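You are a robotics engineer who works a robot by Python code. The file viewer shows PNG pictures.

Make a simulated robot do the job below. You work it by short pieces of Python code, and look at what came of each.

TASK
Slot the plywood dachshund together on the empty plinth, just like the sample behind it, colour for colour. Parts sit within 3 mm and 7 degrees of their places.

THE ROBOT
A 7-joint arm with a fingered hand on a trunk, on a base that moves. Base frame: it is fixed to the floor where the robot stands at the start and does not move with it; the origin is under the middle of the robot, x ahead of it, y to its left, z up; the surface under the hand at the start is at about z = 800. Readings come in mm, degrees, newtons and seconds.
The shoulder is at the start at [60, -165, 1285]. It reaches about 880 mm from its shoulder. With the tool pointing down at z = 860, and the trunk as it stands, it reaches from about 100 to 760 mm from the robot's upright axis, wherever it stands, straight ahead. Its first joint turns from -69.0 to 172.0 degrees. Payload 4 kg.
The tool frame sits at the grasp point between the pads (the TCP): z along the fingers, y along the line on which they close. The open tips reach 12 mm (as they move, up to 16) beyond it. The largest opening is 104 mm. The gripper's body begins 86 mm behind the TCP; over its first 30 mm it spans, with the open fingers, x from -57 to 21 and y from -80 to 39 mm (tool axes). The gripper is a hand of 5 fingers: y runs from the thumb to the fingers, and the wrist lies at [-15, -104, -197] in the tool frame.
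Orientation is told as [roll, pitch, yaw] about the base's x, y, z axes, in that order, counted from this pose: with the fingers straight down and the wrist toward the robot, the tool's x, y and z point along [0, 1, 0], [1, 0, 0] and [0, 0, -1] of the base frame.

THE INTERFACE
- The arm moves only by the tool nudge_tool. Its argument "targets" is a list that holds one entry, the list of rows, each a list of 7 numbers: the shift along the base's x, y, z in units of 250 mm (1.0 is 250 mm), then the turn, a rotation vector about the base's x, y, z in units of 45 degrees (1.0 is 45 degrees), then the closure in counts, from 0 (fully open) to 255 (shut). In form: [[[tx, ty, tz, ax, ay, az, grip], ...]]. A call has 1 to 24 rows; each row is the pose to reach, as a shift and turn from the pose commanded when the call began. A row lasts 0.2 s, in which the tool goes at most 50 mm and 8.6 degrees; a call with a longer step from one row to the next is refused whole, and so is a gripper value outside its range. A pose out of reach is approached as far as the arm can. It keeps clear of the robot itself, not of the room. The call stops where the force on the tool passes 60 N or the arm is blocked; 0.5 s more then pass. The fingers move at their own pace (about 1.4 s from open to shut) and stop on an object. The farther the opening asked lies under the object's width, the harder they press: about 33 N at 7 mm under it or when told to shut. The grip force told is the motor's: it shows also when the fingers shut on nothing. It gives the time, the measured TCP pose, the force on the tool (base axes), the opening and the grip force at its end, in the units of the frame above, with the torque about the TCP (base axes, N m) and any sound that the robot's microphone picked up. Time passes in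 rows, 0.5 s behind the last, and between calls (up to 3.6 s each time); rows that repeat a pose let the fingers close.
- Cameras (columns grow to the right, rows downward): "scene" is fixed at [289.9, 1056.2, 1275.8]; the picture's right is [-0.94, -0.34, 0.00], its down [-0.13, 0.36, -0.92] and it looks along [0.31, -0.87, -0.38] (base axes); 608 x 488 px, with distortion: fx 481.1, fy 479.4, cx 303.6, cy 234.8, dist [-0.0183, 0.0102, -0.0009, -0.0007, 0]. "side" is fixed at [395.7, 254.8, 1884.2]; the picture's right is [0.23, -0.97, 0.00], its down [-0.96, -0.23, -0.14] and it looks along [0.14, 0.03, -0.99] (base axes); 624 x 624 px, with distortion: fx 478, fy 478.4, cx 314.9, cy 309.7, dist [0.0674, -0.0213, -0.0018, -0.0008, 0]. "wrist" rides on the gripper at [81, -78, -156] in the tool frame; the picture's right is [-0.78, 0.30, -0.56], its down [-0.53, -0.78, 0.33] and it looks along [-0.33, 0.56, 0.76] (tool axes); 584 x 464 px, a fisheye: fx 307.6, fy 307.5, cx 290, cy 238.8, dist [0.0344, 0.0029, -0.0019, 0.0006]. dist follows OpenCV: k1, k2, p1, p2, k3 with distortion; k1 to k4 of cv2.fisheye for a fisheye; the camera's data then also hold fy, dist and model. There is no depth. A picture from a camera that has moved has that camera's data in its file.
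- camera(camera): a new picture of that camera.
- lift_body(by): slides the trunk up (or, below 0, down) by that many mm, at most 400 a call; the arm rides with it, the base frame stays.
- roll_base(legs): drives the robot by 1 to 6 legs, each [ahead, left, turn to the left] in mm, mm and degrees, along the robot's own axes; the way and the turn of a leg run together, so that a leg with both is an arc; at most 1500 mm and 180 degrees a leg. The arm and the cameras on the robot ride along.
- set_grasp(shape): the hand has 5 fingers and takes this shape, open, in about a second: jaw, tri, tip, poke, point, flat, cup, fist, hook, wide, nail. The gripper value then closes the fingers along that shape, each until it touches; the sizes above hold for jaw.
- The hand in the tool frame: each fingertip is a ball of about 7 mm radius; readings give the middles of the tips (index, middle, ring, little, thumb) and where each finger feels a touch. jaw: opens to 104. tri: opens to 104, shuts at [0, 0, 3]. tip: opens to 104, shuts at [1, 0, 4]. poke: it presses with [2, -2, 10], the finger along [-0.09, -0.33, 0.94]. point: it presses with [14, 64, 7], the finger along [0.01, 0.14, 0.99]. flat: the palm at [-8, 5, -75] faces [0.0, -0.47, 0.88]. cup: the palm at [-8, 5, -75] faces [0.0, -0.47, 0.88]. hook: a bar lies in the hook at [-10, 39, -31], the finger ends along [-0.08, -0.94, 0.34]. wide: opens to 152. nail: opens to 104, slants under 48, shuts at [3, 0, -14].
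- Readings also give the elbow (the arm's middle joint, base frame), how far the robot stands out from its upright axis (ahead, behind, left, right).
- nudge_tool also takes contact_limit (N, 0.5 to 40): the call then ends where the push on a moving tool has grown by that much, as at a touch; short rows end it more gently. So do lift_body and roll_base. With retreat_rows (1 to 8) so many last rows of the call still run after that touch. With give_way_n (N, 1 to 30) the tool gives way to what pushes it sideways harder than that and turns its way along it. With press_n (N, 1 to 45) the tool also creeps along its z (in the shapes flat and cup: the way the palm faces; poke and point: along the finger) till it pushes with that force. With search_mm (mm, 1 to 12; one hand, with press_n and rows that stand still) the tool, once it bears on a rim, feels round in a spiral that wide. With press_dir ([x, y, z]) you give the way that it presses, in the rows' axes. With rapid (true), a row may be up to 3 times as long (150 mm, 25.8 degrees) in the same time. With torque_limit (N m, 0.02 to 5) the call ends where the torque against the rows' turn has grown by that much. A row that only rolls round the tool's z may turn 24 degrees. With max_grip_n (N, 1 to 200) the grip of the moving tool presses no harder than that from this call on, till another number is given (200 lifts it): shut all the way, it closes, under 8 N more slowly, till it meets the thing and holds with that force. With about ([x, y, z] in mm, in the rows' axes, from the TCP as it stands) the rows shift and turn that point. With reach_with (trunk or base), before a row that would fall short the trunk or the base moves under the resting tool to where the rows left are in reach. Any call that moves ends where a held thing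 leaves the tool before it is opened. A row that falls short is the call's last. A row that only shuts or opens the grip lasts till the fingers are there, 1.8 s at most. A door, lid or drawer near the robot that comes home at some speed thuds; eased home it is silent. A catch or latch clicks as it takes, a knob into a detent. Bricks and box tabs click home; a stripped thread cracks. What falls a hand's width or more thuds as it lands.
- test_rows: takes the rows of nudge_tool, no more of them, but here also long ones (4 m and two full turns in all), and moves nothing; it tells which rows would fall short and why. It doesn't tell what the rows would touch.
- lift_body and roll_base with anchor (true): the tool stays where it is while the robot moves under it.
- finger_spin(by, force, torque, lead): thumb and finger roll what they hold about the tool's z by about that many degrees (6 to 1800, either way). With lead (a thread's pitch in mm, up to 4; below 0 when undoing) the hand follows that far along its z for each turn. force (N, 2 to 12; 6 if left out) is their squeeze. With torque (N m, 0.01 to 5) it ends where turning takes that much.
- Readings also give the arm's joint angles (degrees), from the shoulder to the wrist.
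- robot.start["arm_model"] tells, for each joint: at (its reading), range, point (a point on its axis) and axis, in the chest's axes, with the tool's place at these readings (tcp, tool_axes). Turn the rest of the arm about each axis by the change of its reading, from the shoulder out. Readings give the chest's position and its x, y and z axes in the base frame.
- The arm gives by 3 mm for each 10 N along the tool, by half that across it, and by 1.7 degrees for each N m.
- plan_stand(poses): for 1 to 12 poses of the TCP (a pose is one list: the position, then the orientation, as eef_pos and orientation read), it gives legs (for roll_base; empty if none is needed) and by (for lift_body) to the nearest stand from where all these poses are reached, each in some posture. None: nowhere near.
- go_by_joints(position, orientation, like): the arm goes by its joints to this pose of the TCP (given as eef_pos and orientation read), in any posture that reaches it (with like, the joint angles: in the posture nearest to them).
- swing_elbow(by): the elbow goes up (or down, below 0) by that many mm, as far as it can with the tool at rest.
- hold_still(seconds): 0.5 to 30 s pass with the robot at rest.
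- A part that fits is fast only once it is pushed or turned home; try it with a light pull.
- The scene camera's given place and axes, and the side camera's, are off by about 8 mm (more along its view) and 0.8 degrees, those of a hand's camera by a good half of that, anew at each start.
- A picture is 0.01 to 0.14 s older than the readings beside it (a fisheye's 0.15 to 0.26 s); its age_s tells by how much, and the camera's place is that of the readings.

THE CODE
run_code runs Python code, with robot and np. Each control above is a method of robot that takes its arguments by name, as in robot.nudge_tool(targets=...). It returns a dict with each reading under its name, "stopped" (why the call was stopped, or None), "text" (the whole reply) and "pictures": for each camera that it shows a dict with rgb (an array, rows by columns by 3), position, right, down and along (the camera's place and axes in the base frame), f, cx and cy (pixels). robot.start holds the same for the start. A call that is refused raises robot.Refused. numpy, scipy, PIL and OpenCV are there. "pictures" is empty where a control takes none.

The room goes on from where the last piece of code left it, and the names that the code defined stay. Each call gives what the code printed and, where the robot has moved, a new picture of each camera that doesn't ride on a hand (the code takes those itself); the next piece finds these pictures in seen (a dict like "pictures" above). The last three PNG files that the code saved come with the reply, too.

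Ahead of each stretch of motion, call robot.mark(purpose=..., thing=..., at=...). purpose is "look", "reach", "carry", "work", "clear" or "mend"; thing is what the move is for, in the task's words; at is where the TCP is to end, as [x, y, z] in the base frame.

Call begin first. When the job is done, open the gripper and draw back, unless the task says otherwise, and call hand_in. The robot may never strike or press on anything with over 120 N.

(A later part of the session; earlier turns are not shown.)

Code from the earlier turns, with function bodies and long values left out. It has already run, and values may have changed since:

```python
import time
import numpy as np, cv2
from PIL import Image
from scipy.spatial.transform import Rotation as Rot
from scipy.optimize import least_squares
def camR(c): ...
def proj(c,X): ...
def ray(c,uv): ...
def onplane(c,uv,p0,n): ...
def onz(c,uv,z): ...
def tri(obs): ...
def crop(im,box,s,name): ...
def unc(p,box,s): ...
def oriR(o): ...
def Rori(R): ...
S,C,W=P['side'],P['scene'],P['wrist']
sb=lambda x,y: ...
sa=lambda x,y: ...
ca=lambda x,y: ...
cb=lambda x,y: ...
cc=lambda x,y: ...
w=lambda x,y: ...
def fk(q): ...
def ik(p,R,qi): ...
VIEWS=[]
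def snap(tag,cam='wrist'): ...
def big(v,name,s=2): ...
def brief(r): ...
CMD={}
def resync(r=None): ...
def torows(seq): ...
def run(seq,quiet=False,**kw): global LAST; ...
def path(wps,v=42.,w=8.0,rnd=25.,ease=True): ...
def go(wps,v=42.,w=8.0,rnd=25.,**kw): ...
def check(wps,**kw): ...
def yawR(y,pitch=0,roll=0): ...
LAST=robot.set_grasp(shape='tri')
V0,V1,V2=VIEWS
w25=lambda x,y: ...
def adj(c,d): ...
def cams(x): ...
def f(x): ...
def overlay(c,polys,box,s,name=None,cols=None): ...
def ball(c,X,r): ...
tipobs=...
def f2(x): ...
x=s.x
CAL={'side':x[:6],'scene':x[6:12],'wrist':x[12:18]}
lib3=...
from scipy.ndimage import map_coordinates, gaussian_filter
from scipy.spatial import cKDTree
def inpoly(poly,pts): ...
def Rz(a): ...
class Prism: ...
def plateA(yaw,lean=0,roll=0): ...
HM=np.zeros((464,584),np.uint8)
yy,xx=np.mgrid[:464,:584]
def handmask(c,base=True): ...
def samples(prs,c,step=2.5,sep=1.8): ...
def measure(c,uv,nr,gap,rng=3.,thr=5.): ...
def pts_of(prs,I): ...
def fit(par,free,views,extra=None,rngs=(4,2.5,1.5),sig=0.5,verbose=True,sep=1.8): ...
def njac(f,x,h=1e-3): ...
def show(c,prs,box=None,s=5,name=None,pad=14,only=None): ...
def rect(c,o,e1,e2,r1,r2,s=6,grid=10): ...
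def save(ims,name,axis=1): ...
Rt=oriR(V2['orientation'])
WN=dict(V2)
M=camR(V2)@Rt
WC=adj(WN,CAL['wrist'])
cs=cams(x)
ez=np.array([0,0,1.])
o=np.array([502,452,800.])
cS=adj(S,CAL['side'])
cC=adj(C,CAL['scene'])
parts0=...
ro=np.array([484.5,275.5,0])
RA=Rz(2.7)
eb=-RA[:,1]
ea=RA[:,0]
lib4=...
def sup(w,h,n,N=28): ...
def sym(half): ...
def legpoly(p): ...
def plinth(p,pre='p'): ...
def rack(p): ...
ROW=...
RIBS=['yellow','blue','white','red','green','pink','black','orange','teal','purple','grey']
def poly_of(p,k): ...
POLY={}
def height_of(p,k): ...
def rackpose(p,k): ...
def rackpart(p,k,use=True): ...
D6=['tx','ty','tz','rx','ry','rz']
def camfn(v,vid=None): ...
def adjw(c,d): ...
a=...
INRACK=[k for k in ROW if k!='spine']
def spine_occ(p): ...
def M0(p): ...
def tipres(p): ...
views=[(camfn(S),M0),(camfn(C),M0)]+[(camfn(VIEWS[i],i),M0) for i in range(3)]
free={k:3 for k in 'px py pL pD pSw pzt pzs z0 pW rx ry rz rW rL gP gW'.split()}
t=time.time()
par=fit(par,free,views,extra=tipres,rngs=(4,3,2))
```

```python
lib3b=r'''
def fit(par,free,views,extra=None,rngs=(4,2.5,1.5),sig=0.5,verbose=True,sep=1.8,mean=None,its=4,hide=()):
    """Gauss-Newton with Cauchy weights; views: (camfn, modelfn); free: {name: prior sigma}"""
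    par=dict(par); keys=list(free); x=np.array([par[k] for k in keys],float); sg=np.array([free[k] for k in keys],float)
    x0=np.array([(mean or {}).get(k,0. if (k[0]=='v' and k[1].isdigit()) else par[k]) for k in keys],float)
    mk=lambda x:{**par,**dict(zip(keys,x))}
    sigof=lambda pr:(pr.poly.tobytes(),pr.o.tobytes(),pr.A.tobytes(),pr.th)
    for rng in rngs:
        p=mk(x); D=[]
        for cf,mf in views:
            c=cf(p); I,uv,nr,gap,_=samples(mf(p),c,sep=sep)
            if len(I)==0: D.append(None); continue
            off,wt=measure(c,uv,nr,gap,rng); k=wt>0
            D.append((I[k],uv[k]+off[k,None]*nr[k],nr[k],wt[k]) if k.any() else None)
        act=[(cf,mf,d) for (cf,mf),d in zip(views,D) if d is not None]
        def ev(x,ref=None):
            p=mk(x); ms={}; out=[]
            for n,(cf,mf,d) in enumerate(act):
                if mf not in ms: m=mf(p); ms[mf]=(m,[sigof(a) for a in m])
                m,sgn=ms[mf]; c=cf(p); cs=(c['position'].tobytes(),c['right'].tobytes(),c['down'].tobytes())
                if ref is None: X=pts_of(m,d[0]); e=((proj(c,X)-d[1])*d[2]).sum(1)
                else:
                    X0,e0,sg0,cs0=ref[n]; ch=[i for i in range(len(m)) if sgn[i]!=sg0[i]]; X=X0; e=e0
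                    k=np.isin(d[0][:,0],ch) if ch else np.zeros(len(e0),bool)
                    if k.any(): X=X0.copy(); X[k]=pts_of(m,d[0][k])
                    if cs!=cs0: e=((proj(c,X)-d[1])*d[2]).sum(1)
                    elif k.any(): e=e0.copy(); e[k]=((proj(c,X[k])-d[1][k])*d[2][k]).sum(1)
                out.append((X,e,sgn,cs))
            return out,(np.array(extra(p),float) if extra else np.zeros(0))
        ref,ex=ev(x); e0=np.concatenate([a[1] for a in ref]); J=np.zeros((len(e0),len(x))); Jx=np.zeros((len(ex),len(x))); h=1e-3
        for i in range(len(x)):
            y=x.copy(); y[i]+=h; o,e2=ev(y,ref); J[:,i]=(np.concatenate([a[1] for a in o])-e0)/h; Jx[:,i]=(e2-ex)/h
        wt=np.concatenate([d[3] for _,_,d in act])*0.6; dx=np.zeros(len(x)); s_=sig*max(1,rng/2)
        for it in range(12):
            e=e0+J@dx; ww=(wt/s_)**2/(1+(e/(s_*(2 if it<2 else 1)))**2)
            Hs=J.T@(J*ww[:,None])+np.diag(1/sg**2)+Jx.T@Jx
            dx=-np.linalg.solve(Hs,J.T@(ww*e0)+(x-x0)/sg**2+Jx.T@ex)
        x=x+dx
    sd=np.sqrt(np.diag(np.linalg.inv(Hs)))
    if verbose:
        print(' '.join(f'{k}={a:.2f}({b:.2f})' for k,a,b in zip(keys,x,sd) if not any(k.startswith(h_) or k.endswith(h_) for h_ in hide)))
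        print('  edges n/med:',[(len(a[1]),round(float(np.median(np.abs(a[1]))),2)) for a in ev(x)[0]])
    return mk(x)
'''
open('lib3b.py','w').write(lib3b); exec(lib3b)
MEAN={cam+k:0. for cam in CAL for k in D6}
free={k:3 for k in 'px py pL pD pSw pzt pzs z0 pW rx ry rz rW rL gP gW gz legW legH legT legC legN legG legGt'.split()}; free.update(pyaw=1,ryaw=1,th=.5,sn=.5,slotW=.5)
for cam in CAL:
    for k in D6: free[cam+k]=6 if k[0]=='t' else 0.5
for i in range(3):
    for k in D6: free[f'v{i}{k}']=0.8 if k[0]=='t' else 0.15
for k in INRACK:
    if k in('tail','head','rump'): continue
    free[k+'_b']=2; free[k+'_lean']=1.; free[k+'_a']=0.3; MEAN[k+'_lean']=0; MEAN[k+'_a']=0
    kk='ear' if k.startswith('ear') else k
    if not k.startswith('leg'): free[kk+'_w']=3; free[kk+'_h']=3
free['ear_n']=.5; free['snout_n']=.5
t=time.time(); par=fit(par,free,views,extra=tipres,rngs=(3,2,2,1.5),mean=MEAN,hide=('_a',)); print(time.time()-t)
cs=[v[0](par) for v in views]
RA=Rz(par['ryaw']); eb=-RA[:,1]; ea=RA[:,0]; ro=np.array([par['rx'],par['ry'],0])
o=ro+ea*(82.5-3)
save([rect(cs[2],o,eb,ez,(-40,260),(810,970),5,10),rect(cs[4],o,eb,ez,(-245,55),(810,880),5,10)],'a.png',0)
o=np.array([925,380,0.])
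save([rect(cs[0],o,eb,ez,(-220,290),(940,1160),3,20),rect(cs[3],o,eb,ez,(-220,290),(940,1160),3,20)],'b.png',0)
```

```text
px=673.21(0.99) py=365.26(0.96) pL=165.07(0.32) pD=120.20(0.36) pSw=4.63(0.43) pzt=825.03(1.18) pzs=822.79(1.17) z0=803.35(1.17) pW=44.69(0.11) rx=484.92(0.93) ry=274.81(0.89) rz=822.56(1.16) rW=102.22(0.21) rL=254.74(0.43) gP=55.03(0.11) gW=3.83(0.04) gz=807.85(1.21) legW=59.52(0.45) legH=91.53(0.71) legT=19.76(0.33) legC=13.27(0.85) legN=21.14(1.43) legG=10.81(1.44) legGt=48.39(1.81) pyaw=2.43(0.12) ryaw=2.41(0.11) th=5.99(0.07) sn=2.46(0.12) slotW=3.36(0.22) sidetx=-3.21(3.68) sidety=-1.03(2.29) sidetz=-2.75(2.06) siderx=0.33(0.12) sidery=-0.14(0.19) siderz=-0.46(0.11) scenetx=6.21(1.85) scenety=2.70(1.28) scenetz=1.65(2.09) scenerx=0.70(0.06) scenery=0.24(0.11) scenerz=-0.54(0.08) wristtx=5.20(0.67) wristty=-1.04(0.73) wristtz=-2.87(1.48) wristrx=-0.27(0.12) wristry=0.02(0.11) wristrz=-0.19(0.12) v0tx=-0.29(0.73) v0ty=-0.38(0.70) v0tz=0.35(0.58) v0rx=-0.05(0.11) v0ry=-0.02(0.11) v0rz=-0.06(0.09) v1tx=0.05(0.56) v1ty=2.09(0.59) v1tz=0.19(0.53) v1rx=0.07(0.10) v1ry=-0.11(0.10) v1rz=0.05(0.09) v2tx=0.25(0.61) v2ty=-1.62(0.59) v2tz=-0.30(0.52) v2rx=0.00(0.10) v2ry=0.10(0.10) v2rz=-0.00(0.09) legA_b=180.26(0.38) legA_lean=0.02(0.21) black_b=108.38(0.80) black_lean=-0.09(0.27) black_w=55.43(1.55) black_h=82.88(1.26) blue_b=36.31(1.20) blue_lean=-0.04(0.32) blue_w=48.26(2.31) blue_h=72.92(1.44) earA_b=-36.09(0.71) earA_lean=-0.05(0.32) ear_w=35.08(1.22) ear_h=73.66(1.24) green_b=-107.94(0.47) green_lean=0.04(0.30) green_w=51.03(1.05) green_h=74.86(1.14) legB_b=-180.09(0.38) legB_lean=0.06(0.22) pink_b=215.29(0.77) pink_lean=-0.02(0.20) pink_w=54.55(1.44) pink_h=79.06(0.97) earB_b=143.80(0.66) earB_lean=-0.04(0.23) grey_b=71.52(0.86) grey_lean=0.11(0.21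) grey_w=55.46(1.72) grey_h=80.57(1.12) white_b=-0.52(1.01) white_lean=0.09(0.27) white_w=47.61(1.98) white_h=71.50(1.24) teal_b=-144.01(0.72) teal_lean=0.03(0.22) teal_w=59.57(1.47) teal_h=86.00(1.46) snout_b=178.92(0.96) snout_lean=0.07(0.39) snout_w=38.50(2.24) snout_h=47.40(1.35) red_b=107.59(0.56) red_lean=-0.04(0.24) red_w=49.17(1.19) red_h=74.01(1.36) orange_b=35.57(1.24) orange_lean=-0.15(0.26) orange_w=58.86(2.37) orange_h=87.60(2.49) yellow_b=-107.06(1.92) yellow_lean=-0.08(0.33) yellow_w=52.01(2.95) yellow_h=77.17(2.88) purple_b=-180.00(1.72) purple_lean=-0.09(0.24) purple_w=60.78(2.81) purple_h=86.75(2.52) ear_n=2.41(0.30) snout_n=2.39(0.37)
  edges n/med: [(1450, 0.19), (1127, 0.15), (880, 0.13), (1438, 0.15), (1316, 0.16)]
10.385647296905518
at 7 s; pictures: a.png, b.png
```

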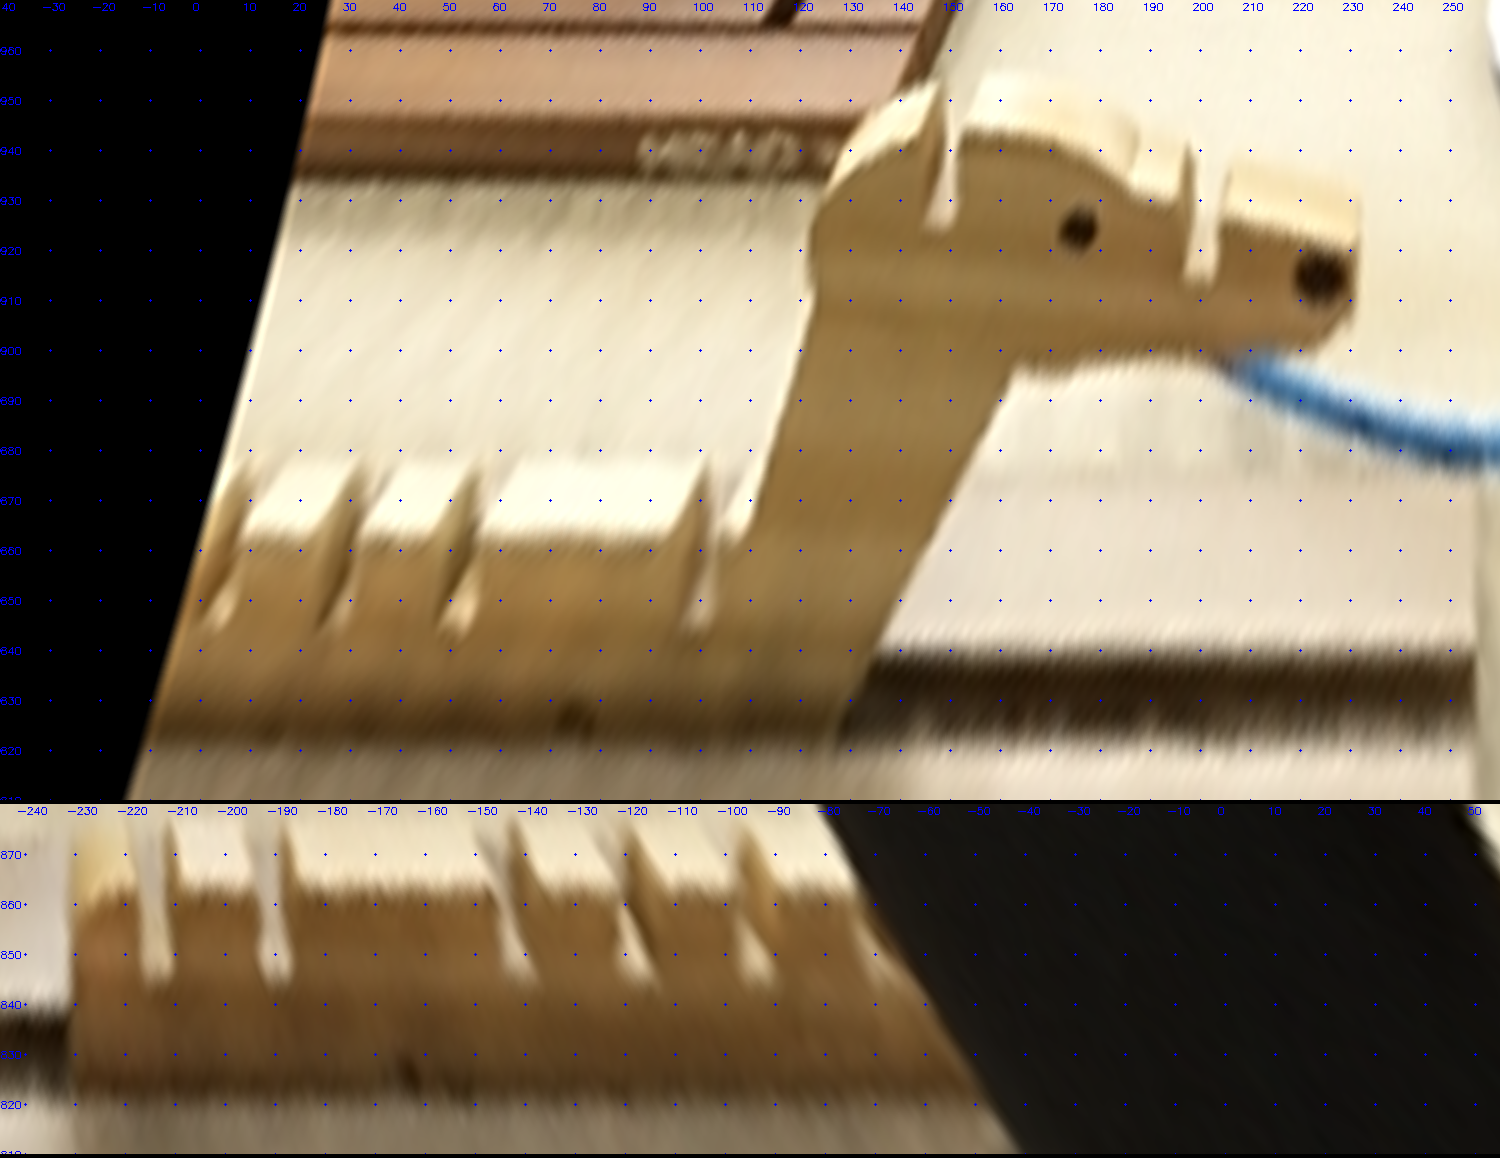

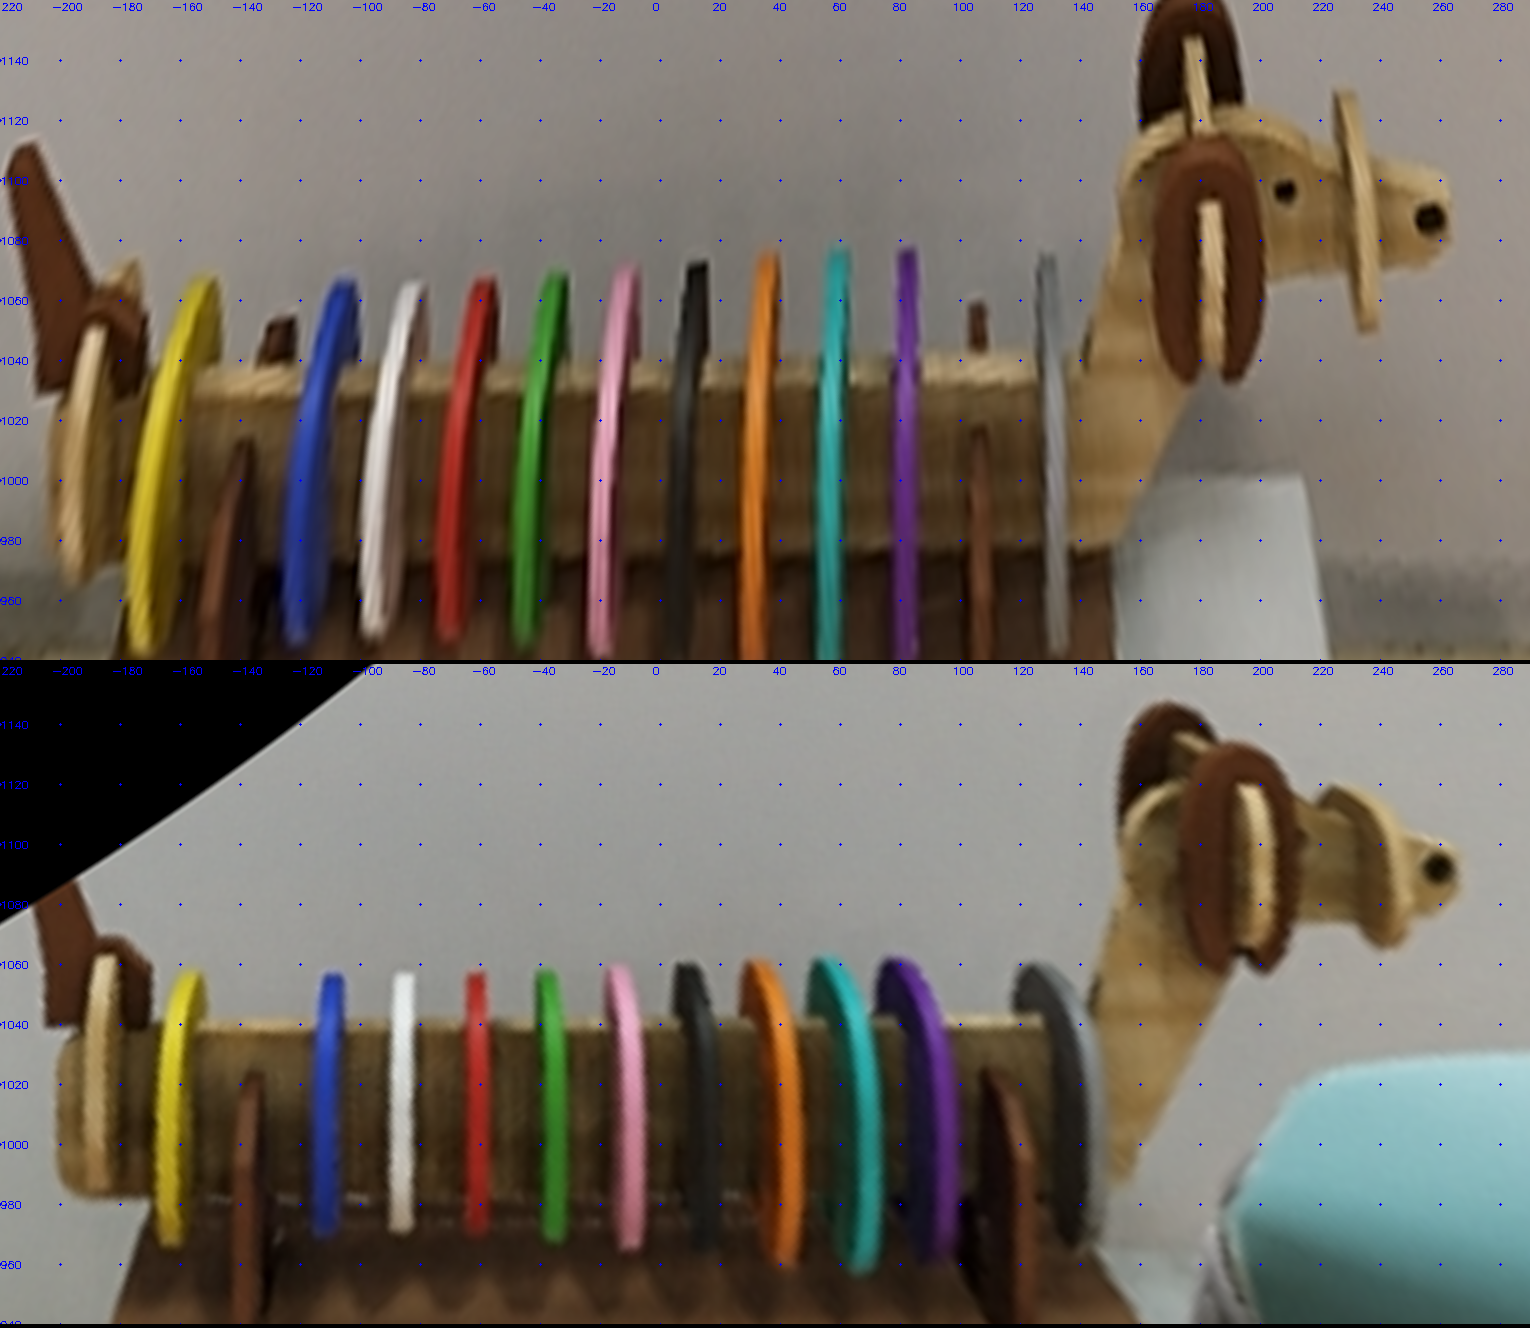

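```python
lib5=r'''
def view(tag,fixed=()):
    """wrist picture at rest (+ fixed cameras); returns index"""
    robot.camera(camera='wrist') if False else None
    v=snap(tag); i=len(VIEWS)-1; v['i']=i; v['cmd']=(CMD['p'].copy(),CMD['R'].copy()); v['shape']=LAST['shape']
    v['fx']={}
    for cam in fixed:
        c=dict(robot.camera(camera=cam)['pictures'][cam]); c['cam']=cam; v['fx'][cam]=c
    return i
def nomtool(v):
    """tool pose implied by the picture's camera data"""
    R=camR(v).T@camR(WN); return v['position']-R@WN['position'],R
def toolpose(p,i):
    v=VIEWS[i]; t,R=nomtool(v); d=np.array([p[f'v{i}{k}'] for k in D6]); Q=Rot.from_rotvec(np.radians(d[3:])).as_matrix(); e=v['eef_pos']
    return e+Q@(t-e)+d[:3],Q@R
def vfree(i,t=1.0,r=0.2): return {f'v{i}{k}':(t if k[0]=='t' else r) for k in D6}
def report(i):
    v=VIEWS[i]; t,R=toolpose(par,i); tn,Rn=nomtool(v)
    print(i,v['tag'],'vis',t,Rori(R),'| vis-read',t-v['eef_pos'],Rori(R)-v['orientation'],'| vis-camdata',t-tn,Rori(R)-Rori(Rn), '| vis-cmd',(t-v['cmd'][0],Rori(R)-Rori(v['cmd'][1])) if 'cmd' in v else '')
'''
open('lib5.py','w').write(lib5); exec(lib5)
WC=adj(WN,np.array([par['wrist'+k] for k in D6]))
VIEWS[2]['cmd']=(CMD['p'].copy(),CMD['R'].copy())
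for i in range(3): report(i)
o,A=rackpose(par,'legA'); print(o)
g=np.array([o[0],o[1]+0.3,872.])
robot.mark(purpose='reach',thing='rear leg in the rack',at=g.tolist())
r=go([(g+[0,0,45],yawR(2.4),185),(g,yawR(2.4),195)],v=30); print(r['fingertips'])
i=view('atLegA',('scene','side'))
vw=(camfn(VIEWS[i],i),M0); par=fit(par,vfree(i),[vw],rngs=(4,2,1.5)); report(i)
show(vw[0](par),M0(par),box=(60,130,400,464),s=4,name='a.png');
```

```text
0 start vis [ 499.49  -65.71 1064.69] [ 0.02  0.09 -0.07] | vis-read [-0.41  1.09  0.19] [-0.08  0.09 -0.17] | vis-camdata [-0.29 -0.38  0.35] [-0.05 -0.02 -0.06] | vis-cmd 
1 stand vis [ 579.18  352.04 1129.53] [0.18 0.19 0.09] | vis-read [ 0.48  1.44 -0.17] [-0.02  0.19 -0.01] | vis-camdata [0.05 2.09 0.19] [ 0.07 -0.11  0.05] | vis-cmd 
2 aboveLegA vis [501.87 453.52 999.53] [-0.09  0.4   2.4 ] | vis-read [ 0.87  0.42 -1.07] [ 0.01  0.1  -0.  ] | vis-camdata [ 0.25 -1.62 -0.3 ] [ 0.01  0.1  -0.  ] | vis-cmd (array([ 1.87,  1.52, -0.47]), array([-0.09,  0.4 , -0.  ]))
[504.83 456.06 899.39]
t 8.9 pos [503.1 455.5 872.8] ori [-0.1  0.4  2.4] F [0.6 0.7 0.7] T [ 0.03 -0.03  0.02] w 21.3 gf 0.2 stop None
   q [10, 14, -52, 108, -12, -79, 52] elbow [211, 182, 1020] trunk 67.0 {"joints allow a turn about the tool's z of": [60.0, -250.0]}
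   cmd [504.83 456.36 872.  ] [0.  0.  2.4]
[[7.8, 18.6, 4.6], [-9.0, 19.8, 4.0], [-25.1, -7.0, -54.7], [-35.9, -8.3, -61.9], [0.3, -20.3, 2.9]]
v3tx=1.01(0.04) v3ty=-0.63(0.11) v3tz=6.77(0.13) v3rx=-0.12(0.10) v3ry=0.06(0.04) v3rz=-0.10(0.02)
  edges n/med: [(966, 0.21)]
3 atLegA vis [504.63 457.16 878.96] [-0.2   0.53  2.46] | vis-read [1.53 1.66 6.16] [-0.1   0.13  0.06] | vis-camdata [ 1.02 -0.64  6.77] [-0.12  0.07 -0.1 ] | vis-cmd (array([-0.19,  0.8 ,  6.96]), array([-0.2 ,  0.53,  0.06]))
at 9 s; pictures: scene, side, a.png
```

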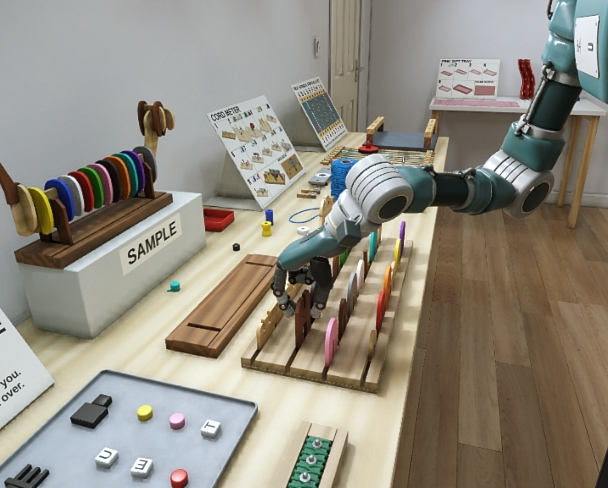

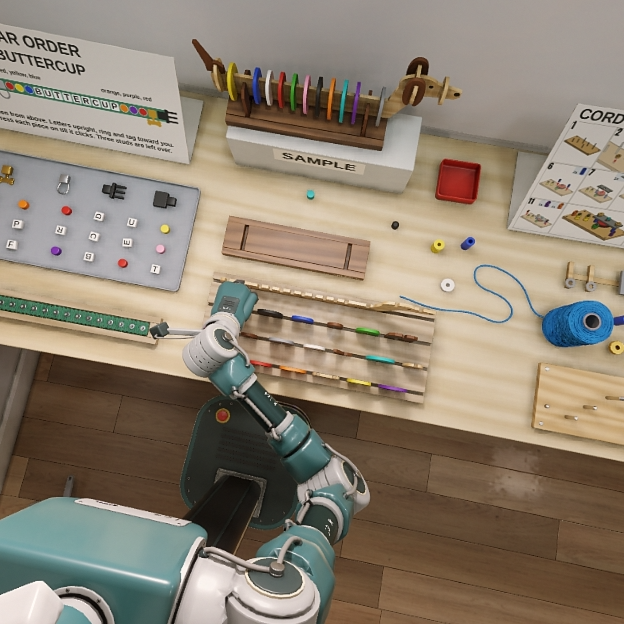

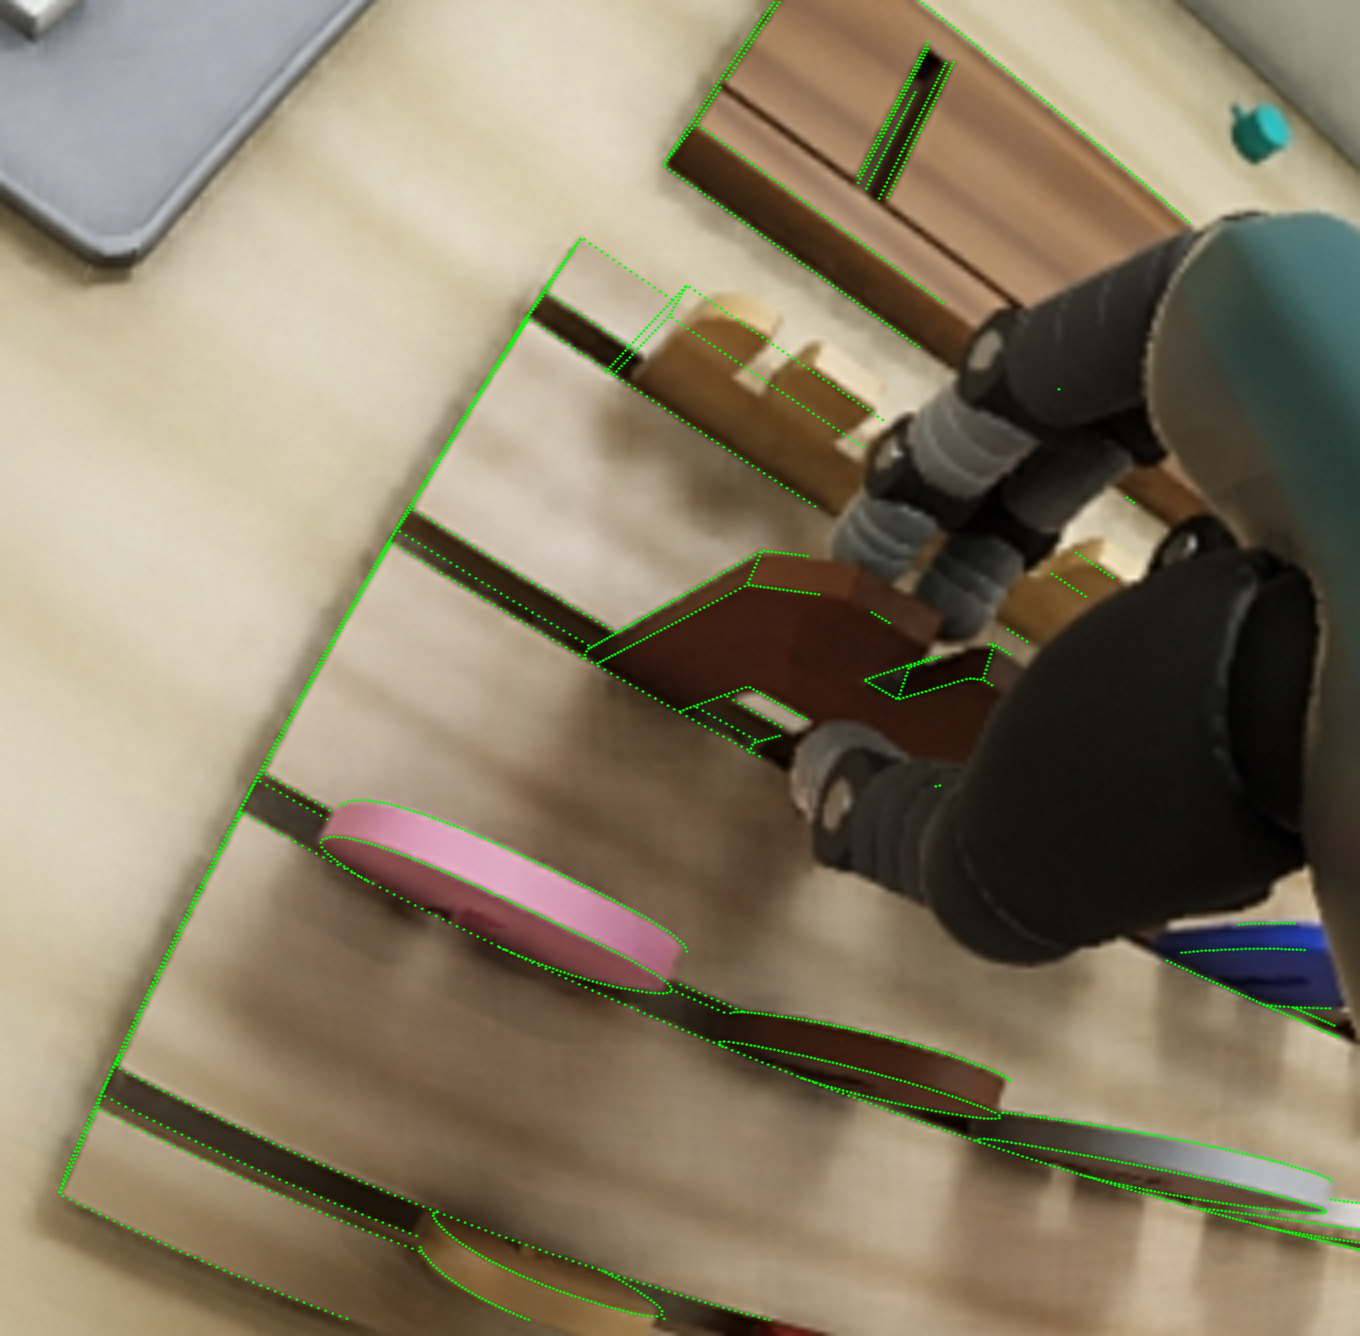

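```python
i=view('atLegA2'); 
par=fit(par,vfree(i),[(camfn(VIEWS[i],i),M0)],rngs=(5,4,2,1.5)); report(i)
print(VIEWS[3]['age_s'],VIEWS[4]['age_s'],VIEWS[3]['position'],VIEWS[4]['position'],np.abs(VIEWS[3]['rgb'].astype(int)-VIEWS[4]['rgb']).mean())
```

```text
v4tx=0.97(0.03) v4ty=-0.63(0.11) v4tz=6.95(0.11) v4rx=-0.09(0.09) v4ry=0.02(0.03) v4rz=-0.10(0.02)
  edges n/med: [(1011, 0.21)]
4 atLegA2 vis [504.59 457.17 879.14] [-0.17  0.48  2.47] | vis-read [1.49 1.67 6.34] [-0.07  0.08  0.07] | vis-camdata [ 0.98 -0.63  6.95] [-0.09  0.02 -0.1 ] | vis-cmd (array([-0.23,  0.81,  7.14]), array([-0.17,  0.48,  0.07]))
0.243 0.243 [ 423.3  535.5 1028.7] [ 423.3  535.5 1028.7] 0.8795920425917179
at 9 s; pictures: none, as the robot has not moved
```

```python
for i in (3,4):
    for k in D6: MEAN[f'v{i}{k}']=0
views=[(camfn(S),M0),(camfn(C),M0)]+[(camfn(VIEWS[i],i),M0) for i in (0,1,2,4)]
free.update(vfree(4)); 
for i in (0,1,2,4): free.update(vfree(i,0.8,0.12))
for k in 'px py rx ry pzt pzs z0 rz gz'.split(): free[k]=20
for k in 'pL pD rW rL'.split(): free[k]=10
t=time.time(); par=fit(par,free,views,extra=tipres,rngs=(2,2,2,1.5,1.5),mean=MEAN,hide=('_a','_lean','_b','_w','_h')); print(time.time()-t)
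for i in (0,1,2,4): report(i)
```

```text
px=675.61(1.43) py=363.94(1.26) pL=165.94(0.30) pD=120.66(0.27) pSw=4.73(0.29) pzt=818.51(2.44) pzs=815.94(2.43) z0=796.72(2.44) pW=44.97(0.11) rx=486.30(1.33) ry=273.08(1.26) rz=816.01(2.43) rW=102.79(0.20) rL=255.94(0.41) gP=55.32(0.10) gW=3.85(0.03) gz=801.55(2.46) legW=59.99(0.37) legH=91.65(0.62) legT=19.93(0.32) legC=13.64(0.71) legN=21.87(1.16) legG=9.79(0.60) legGt=48.65(0.74) pyaw=2.47(0.11) ryaw=2.45(0.10) th=5.99(0.05) sn=2.59(0.10) slotW=3.50(0.19) sidetx=-1.55(3.68) sidety=-1.00(2.29) sidetz=-1.58(2.53) siderx=0.31(0.12) sidery=-0.15(0.19) siderz=-0.42(0.10) scenetx=6.29(1.78) scenety=7.12(1.88) scenetz=1.64(2.35) scenerx=0.72(0.06) scenery=0.32(0.10) scenerz=-0.54(0.07) wristtx=5.08(0.62) wristty=-0.53(0.79) wristtz=0.41(2.66) wristrx=-0.25(0.10) wristry=0.01(0.09) wristrz=-0.16(0.10) v0tx=-0.44(0.74) v0ty=-1.42(0.70) v0tz=-0.71(0.55) v0rx=-0.16(0.09) v0ry=-0.02(0.09) v0rz=-0.07(0.07) v1tx=0.30(0.51) v1ty=2.50(0.54) v1tz=-1.15(0.49) v1rx=0.11(0.08) v1ry=-0.09(0.08) v1rz=0.08(0.06) v2tx=-0.24(0.49) v2ty=-1.09(0.49) v2tz=-2.19(0.45) v2rx=0.08(0.08) v2ry=0.10(0.07) v2rz=0.04(0.06) ear_n=2.31(0.24) snout_n=2.43(0.28) v4tx=0.48(0.51) v4ty=-0.00(0.50) v4tz=4.20(0.49) v4rx=-0.01(0.09) v4ry=-0.00(0.07) v4rz=-0.06(0.06)
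  edges n/med: [(1428, 0.19), (1130, 0.15), (877, 0.14), (1489, 0.16), (1310, 0.16), (1020, 0.16)]
21.168259143829346
0 start vis [ 499.34  -66.74 1063.63] [-0.09  0.09 -0.08] | vis-read [-0.56  0.06 -0.87] [-0.19  0.09 -0.18] | vis-camdata [-0.43 -1.42 -0.72] [-0.16 -0.02 -0.07] | vis-cmd 
1 stand vis [ 579.43  352.44 1128.19] [0.21 0.21 0.11] | vis-read [ 0.73  1.84 -1.51] [0.01 0.21 0.01] | vis-camdata [ 0.31  2.5  -1.15] [ 0.11 -0.09  0.08] | vis-cmd 
2 aboveLegA vis [501.37 454.05 997.65] [-0.02  0.4   2.44] | vis-read [ 0.37  0.95 -2.95] [0.08 0.1  0.04] | vis-camdata [-0.25 -1.08 -2.18] [0.08 0.1  0.04] | vis-cmd (array([ 1.37,  2.05, -2.35]), array([-0.02,  0.4 ,  0.04]))
4 atLegA2 vis [504.09 457.8  876.4 ] [-0.09  0.45  2.51] | vis-read [0.99 2.3  3.6 ] [0.01 0.05 0.11] | vis-camdata [ 0.48 -0.    4.2 ] [-0.01 -0.   -0.06] | vis-cmd (array([-0.73,  1.44,  4.4 ]), array([-0.09,  0.45,  0.11]))
at 9 s; pictures: none, as the robot has not moved
```

```python
v=VIEWS[3]; cC2=camfn(v['fx']['scene'])(par)
Rt=oriR(v['orientation']); tp=v['eef_pos']+v['fingertips']@Rt.T
a=overlay(cC2,[ball(cC2,t,7) for t in tp],(260,240,350,350),9)
c4=camfn(VIEWS[4],4)(par)
b=show(c4,M0(par),box=(300,330,584,464),s=3)
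c=show(camfn(VIEWS[4],4)(par),M0(par),box=(190,90,474,290),s=3)
Image.fromarray(np.vstack([c,b])).save('b.png'); Image.fromarray(a).save('a.png')
for i in (0,1,2,4):
    v=VIEWS[i]; print(fk(v['joint angles'])[0]+v['chest position']-v['eef_pos'])
```

```text
[-3.65  0.7   2.63]
[-1.18 -1.73  2.8 ]
[-1.4  -0.7   1.47]
[-0.32  0.25  1.77]
at 9 s; pictures: b.png, a.png
```

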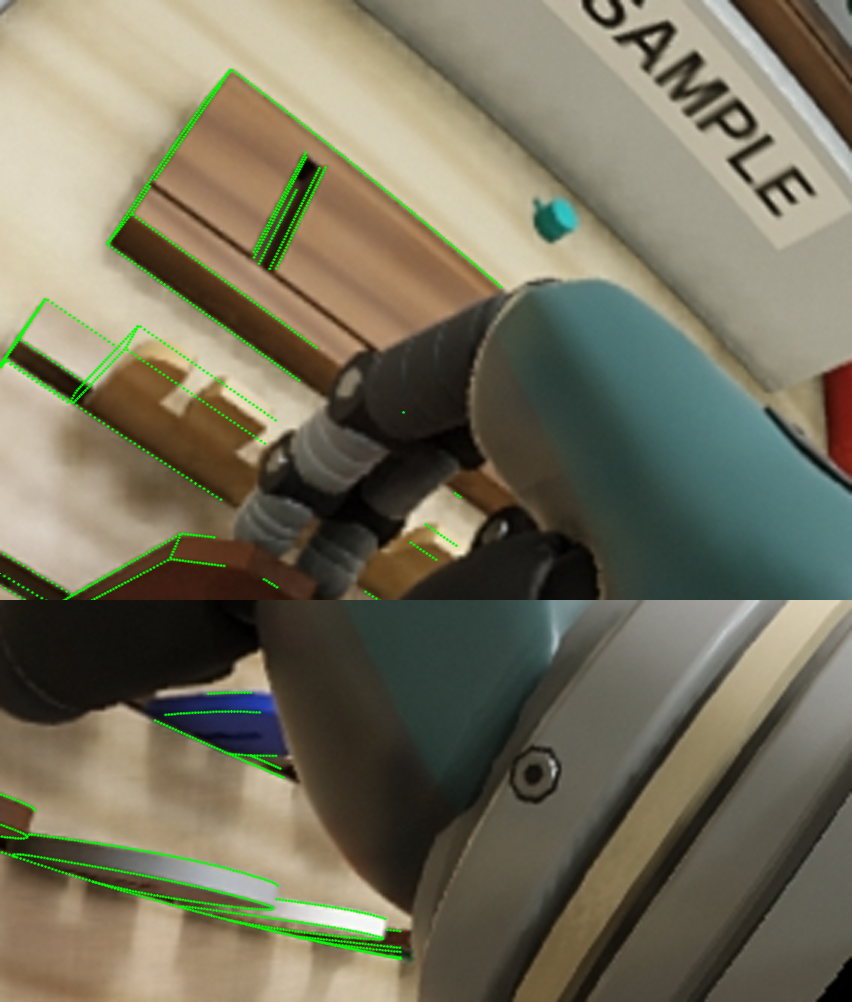

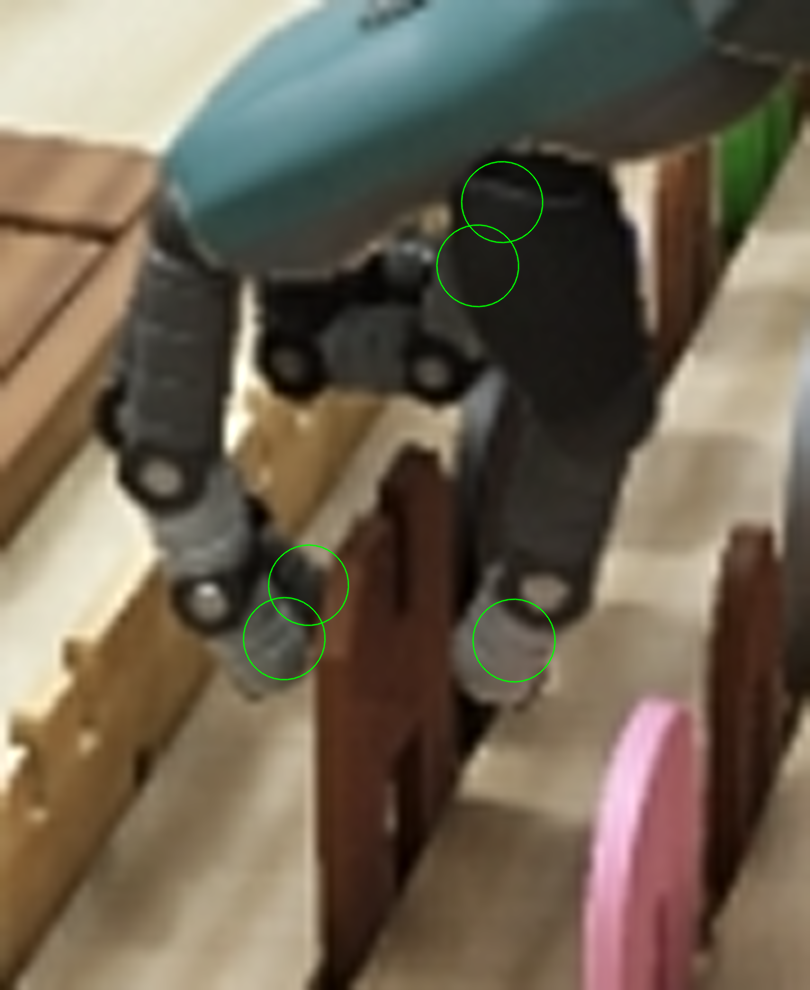

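```python
def camfn(v,vid=None):
    cam=v['cam']
    def cf(p):
        c=v
        if vid is not None: c=adjw(c,[p[f'v{vid}{k}'] for k in D6])
        c=adj(c,np.array([p[cam+k] for k in D6]))
        return intr(c,p,cam)
    if '_im' not in v: v['_im']=gaussian_filter(v['rgb'].astype(float),(0.5,0.5,0))
    return cf
def intr(c,p,cam):
    if cam+'f' in p:
        c['f']=c['f']*(1+p[cam+'f']/100); c['fy']=c['fy']*(1+p[cam+'f']/100); c['cx']=c['cx']+p[cam+'cx']; c['cy']=c['cy']+p[cam+'cy']
        d=np.array(c['dist'],float); d[0]+=p[cam+'k']/100; c['dist']=d
    return c
lib3b=lib3b.replace("c['down'].tobytes())","c['down'].tobytes(),c['f'],c['cx'],c['cy'],c['dist'][0])"); exec(lib3b)
def tipres(p):
    c=intr(adj(WN,np.array([p['wrist'+k] for k in D6])),p,'wrist'); ft=V2['fingertips']; r=[]
    for j,(a,t,uv,sg) in zip((0,1,4),tipobs): r+=list((proj(c,ft[j])[0]-uv)/1.5)
    return r
p2=dict(par); fr=dict(free)
for cam in CAL:
    for k,sg in (('f',2),('cx',3),('cy',3),('k',2)): p2[cam+k]=0.; fr[cam+k]=sg; MEAN[cam+k]=0
views=[(camfn(S),M0),(camfn(C),M0)]+[(camfn(VIEWS[i],i),M0) for i in (0,1,2,4)]
p2=fit(p2,fr,views,extra=tipres,rngs=(2,2,2,1.5,1.5),mean=MEAN,hide=('_a','_lean','_b','_w','_h'))
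```

```text
px=676.37(1.53) py=363.71(1.43) pL=165.90(0.32) pD=120.50(0.28) pSw=4.63(0.22) pzt=816.56(2.65) pzs=814.14(2.65) z0=794.95(2.65) pW=44.92(0.12) rx=487.11(1.44) ry=272.79(1.38) rz=814.27(2.64) rW=102.83(0.22) rL=255.78(0.44) gP=55.35(0.11) gW=3.83(0.03) gz=800.02(2.67) legW=60.04(0.36) legH=91.65(0.63) legT=20.04(0.33) legC=13.65(0.70) legN=22.09(1.00) legG=9.81(0.58) legGt=48.61(0.75) pyaw=2.50(0.11) ryaw=2.48(0.10) th=6.00(0.05) sn=2.66(0.11) slotW=3.55(0.19) sidetx=-1.21(4.59) sidety=1.13(2.61) sidetz=-0.66(5.69) siderx=0.54(0.23) sidery=-0.14(0.22) siderz=-0.38(0.11) scenetx=6.48(1.88) scenety=8.23(1.98) scenetz=1.81(4.42) scenerx=0.40(0.28) scenery=0.43(0.23) scenerz=-0.54(0.08) wristtx=5.38(0.67) wristty=-0.45(0.84) wristtz=0.05(2.95) wristrx=-0.20(0.19) wristry=-0.28(0.19) wristrz=-0.13(0.10) v0tx=-0.43(0.74) v0ty=-1.46(0.71) v0tz=-0.52(0.55) v0rx=-0.09(0.10) v0ry=-0.04(0.09) v0rz=-0.05(0.08) v1tx=0.22(0.52) v1ty=2.49(0.56) v1tz=-0.56(0.53) v1rx=0.12(0.09) v1ry=-0.05(0.08) v1rz=0.08(0.06) v2tx=-0.32(0.49) v2ty=-0.98(0.50) v2tz=-2.28(0.45) v2rx=0.00(0.09) v2ry=0.10(0.07) v2rz=0.02(0.06) ear_n=2.25(0.24) snout_n=2.49(0.29) v4tx=0.67(0.53) v4ty=-0.06(0.53) v4tz=3.51(0.54) v4rx=-0.03(0.09) v4ry=-0.04(0.08) v4rz=-0.07(0.07) sidef=0.05(0.59) sidecx=-0.15(2.10) sidecy=3.11(2.01) sidek=1.26(1.62) scenef=-0.01(0.51) scenecx=-0.53(1.74) scenecy=-2.84(2.28) scenek=0.10(1.50) wristf=0.56(0.23) wristcx=2.04(1.20) wristcy=0.23(1.04) wristk=-0.05(0.12)
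  edges n/med: [(1433, 0.18), (1162, 0.14), (848, 0.13), (1409, 0.16), (1297, 0.16), (1034, 0.16)]
at 9 s; pictures: none, as the robot has not moved
```

```python
g=CMD['p']+[1,-1.5,-3]; R=CMD['R']
r=run([(g,R,200),(g,R,215),(g,R,255),(g,R,255)]); print(r['fingertips'],r['text'].split('\n')[5:10])
i=view('gripLegA',('scene',)); big(VIEWS[i],'a.png',2)
```

```text
t 10.8 pos [506.  455.5 869.6] ori [-0.1  0.3  2.4] F [ 0.6 -0.1  0.3] T [-0.03 -0.03 -0.06] w 1.1 gf 32.8 stop None
   q [10, 14, -52, 107, -12, -78, 52] elbow [211, 182, 1020] trunk 67.0 {'mean force': [0.3, -0.23, 0.21], 'touch': [[10.0, 1.8, 4.0], [-7.9, 3.3, 3.1], None, None, [-0.7, -3.2, 2.0]], "joints allow a turn about the tool's z of": [60.0, -250.0]}
   cmd [505.83 454.86 869.  ] [0.  0.  2.4]
[[10.1, 6.0, 4.1], [-7.7, 7.2, 3.1], [-24.3, -7.1, -57.8], [-35.6, -8.3, -64.8], [0.6, -8.0, 2.4]] ['ft_torque: [-0.03, -0.03, -0.06]', 'width: 1.1', 'grasp_force: 32.8', 'shape: tri', 'fingertips: [[10.1, 6.0, 4.1], [-7.7, 7.2, 3.1], [-24.3, -7.1, -57.8], [-35.6, -8.3, -64.8], [0.6, -8.0, 2.4]]']
at 11 s; pictures: scene, side, a.png
```

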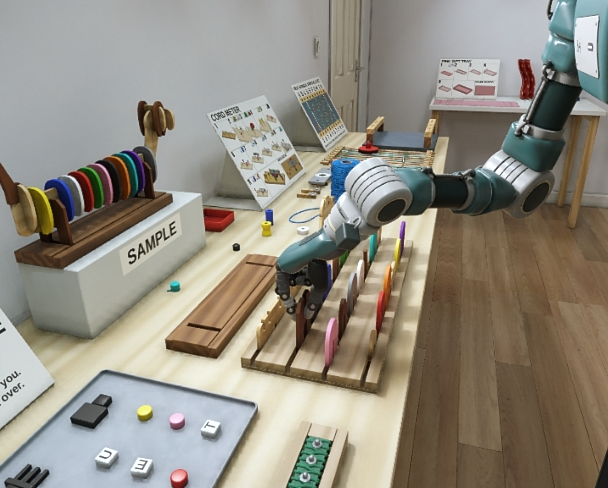

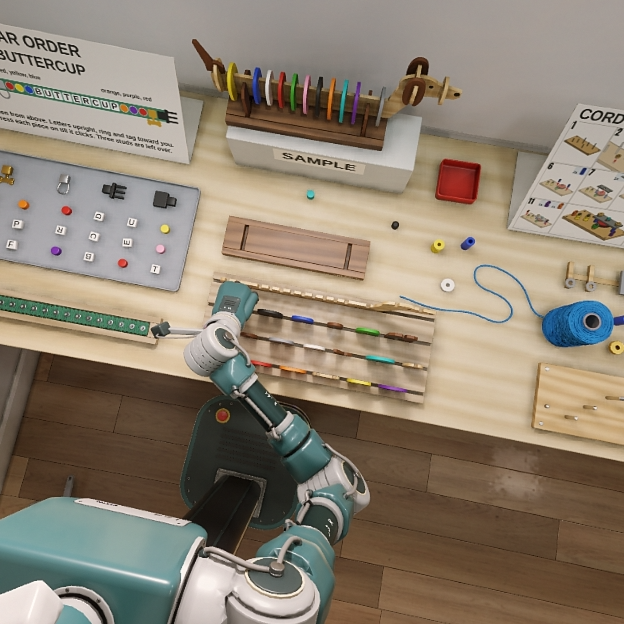

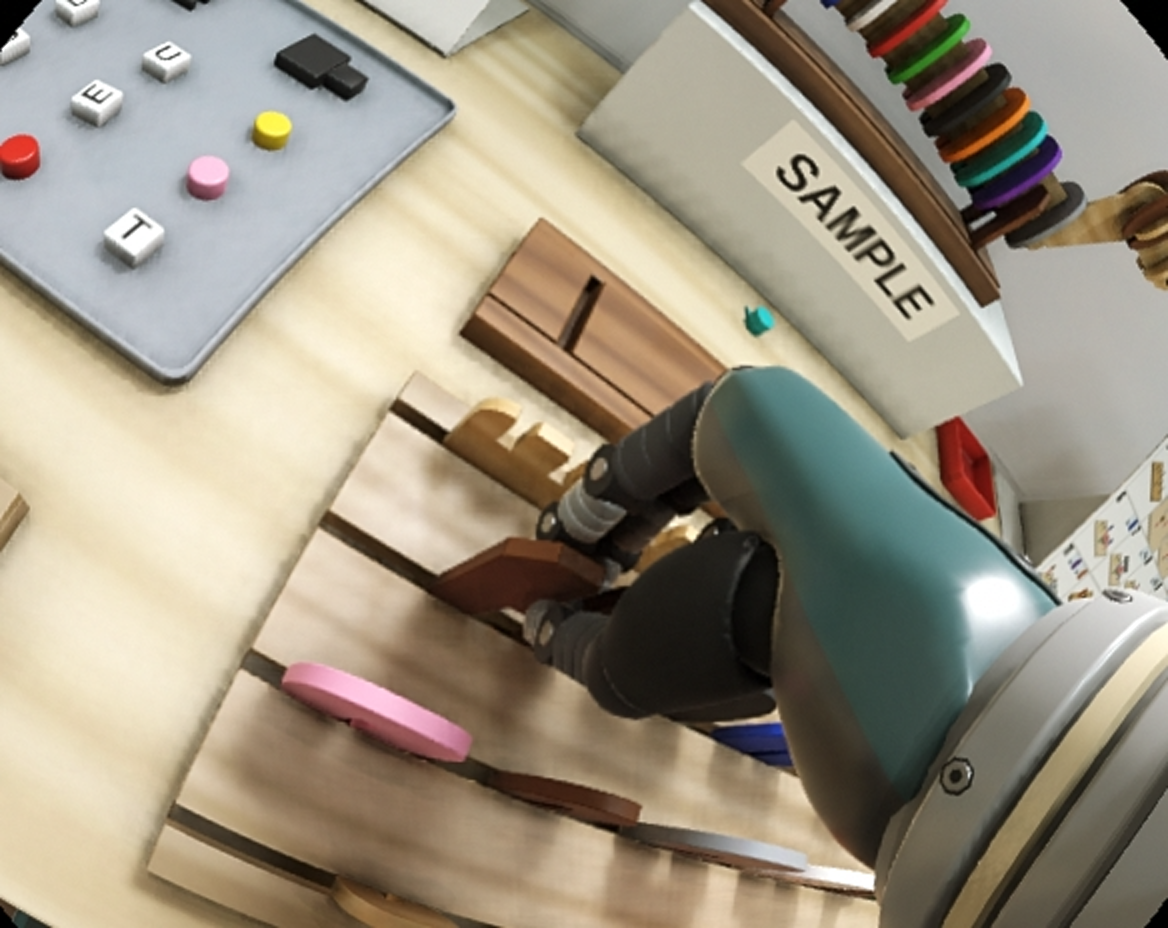

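```python
def pl(p,a,b,z): return np.array([p['px'],p['py'],0])+Rz(p['pyaw'])@[a,b,0]+[0,0,z]
tg=pl(par,0,par['pD'],905); print(tg)
g=CMD['p'].copy(); R=CMD['R']
wps=[(g+[0,0,35],R,255),(g+[8,0,95],yawR(14),255),([tg[0]-25,tg[1]-3,965],yawR(82),255),(tg+[0,0,20],yawR(92.4),255),(tg,yawR(92.4),255)]
check(wps)
robot.mark(purpose='carry',thing='rear leg to the plinth slot',at=[tg[0],tg[1],870])
r=go(wps); print(r['fingertips'])
i=view('hoverLegA',('scene','side')); big(VIEWS[i],'a.png',2.5)
```

```text
[670.41 484.49 905.  ]
14 every row is in reach
fingertips at the last pose, as now bent (base frame): [[660.0, 491.0, 902.0], [678.0, 492.0, 903.0], [695.0, 479.0, 964.0], [706.0, 479.0, 971.0], [670.0, 477.0, 904.0]]
t 14.1 pos [671.5 484.7 904.4] ori [ 0.  -0.1 92.3] F [-0.1  0.1 -0.4] T [-0.02  0.03  0.04] w 0.4 gf 33.0 stop None
   q [50, 7, -51, 52, 74, -70, -68] elbow [408, 227, 1140] trunk 67.0 {'touch': [[9.9, 2.1, 4.2], [-9.2, 3.0, 3.3], None, None, [0.1, -3.4, 1.4]], "joints allow a turn about the tool's z of": [160.0, -20.0]}
   cmd [670.41 484.49 905.  ] [ 0.   0.  92.4]
[[8.9, 5.8, 4.0], [-9.2, 7.0, 2.6], [-24.2, -5.2, -65.0], [-36.9, -5.6, -69.6], [0.6, -8.0, 2.4]]
at 14 s; pictures: scene, side, a.png
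```

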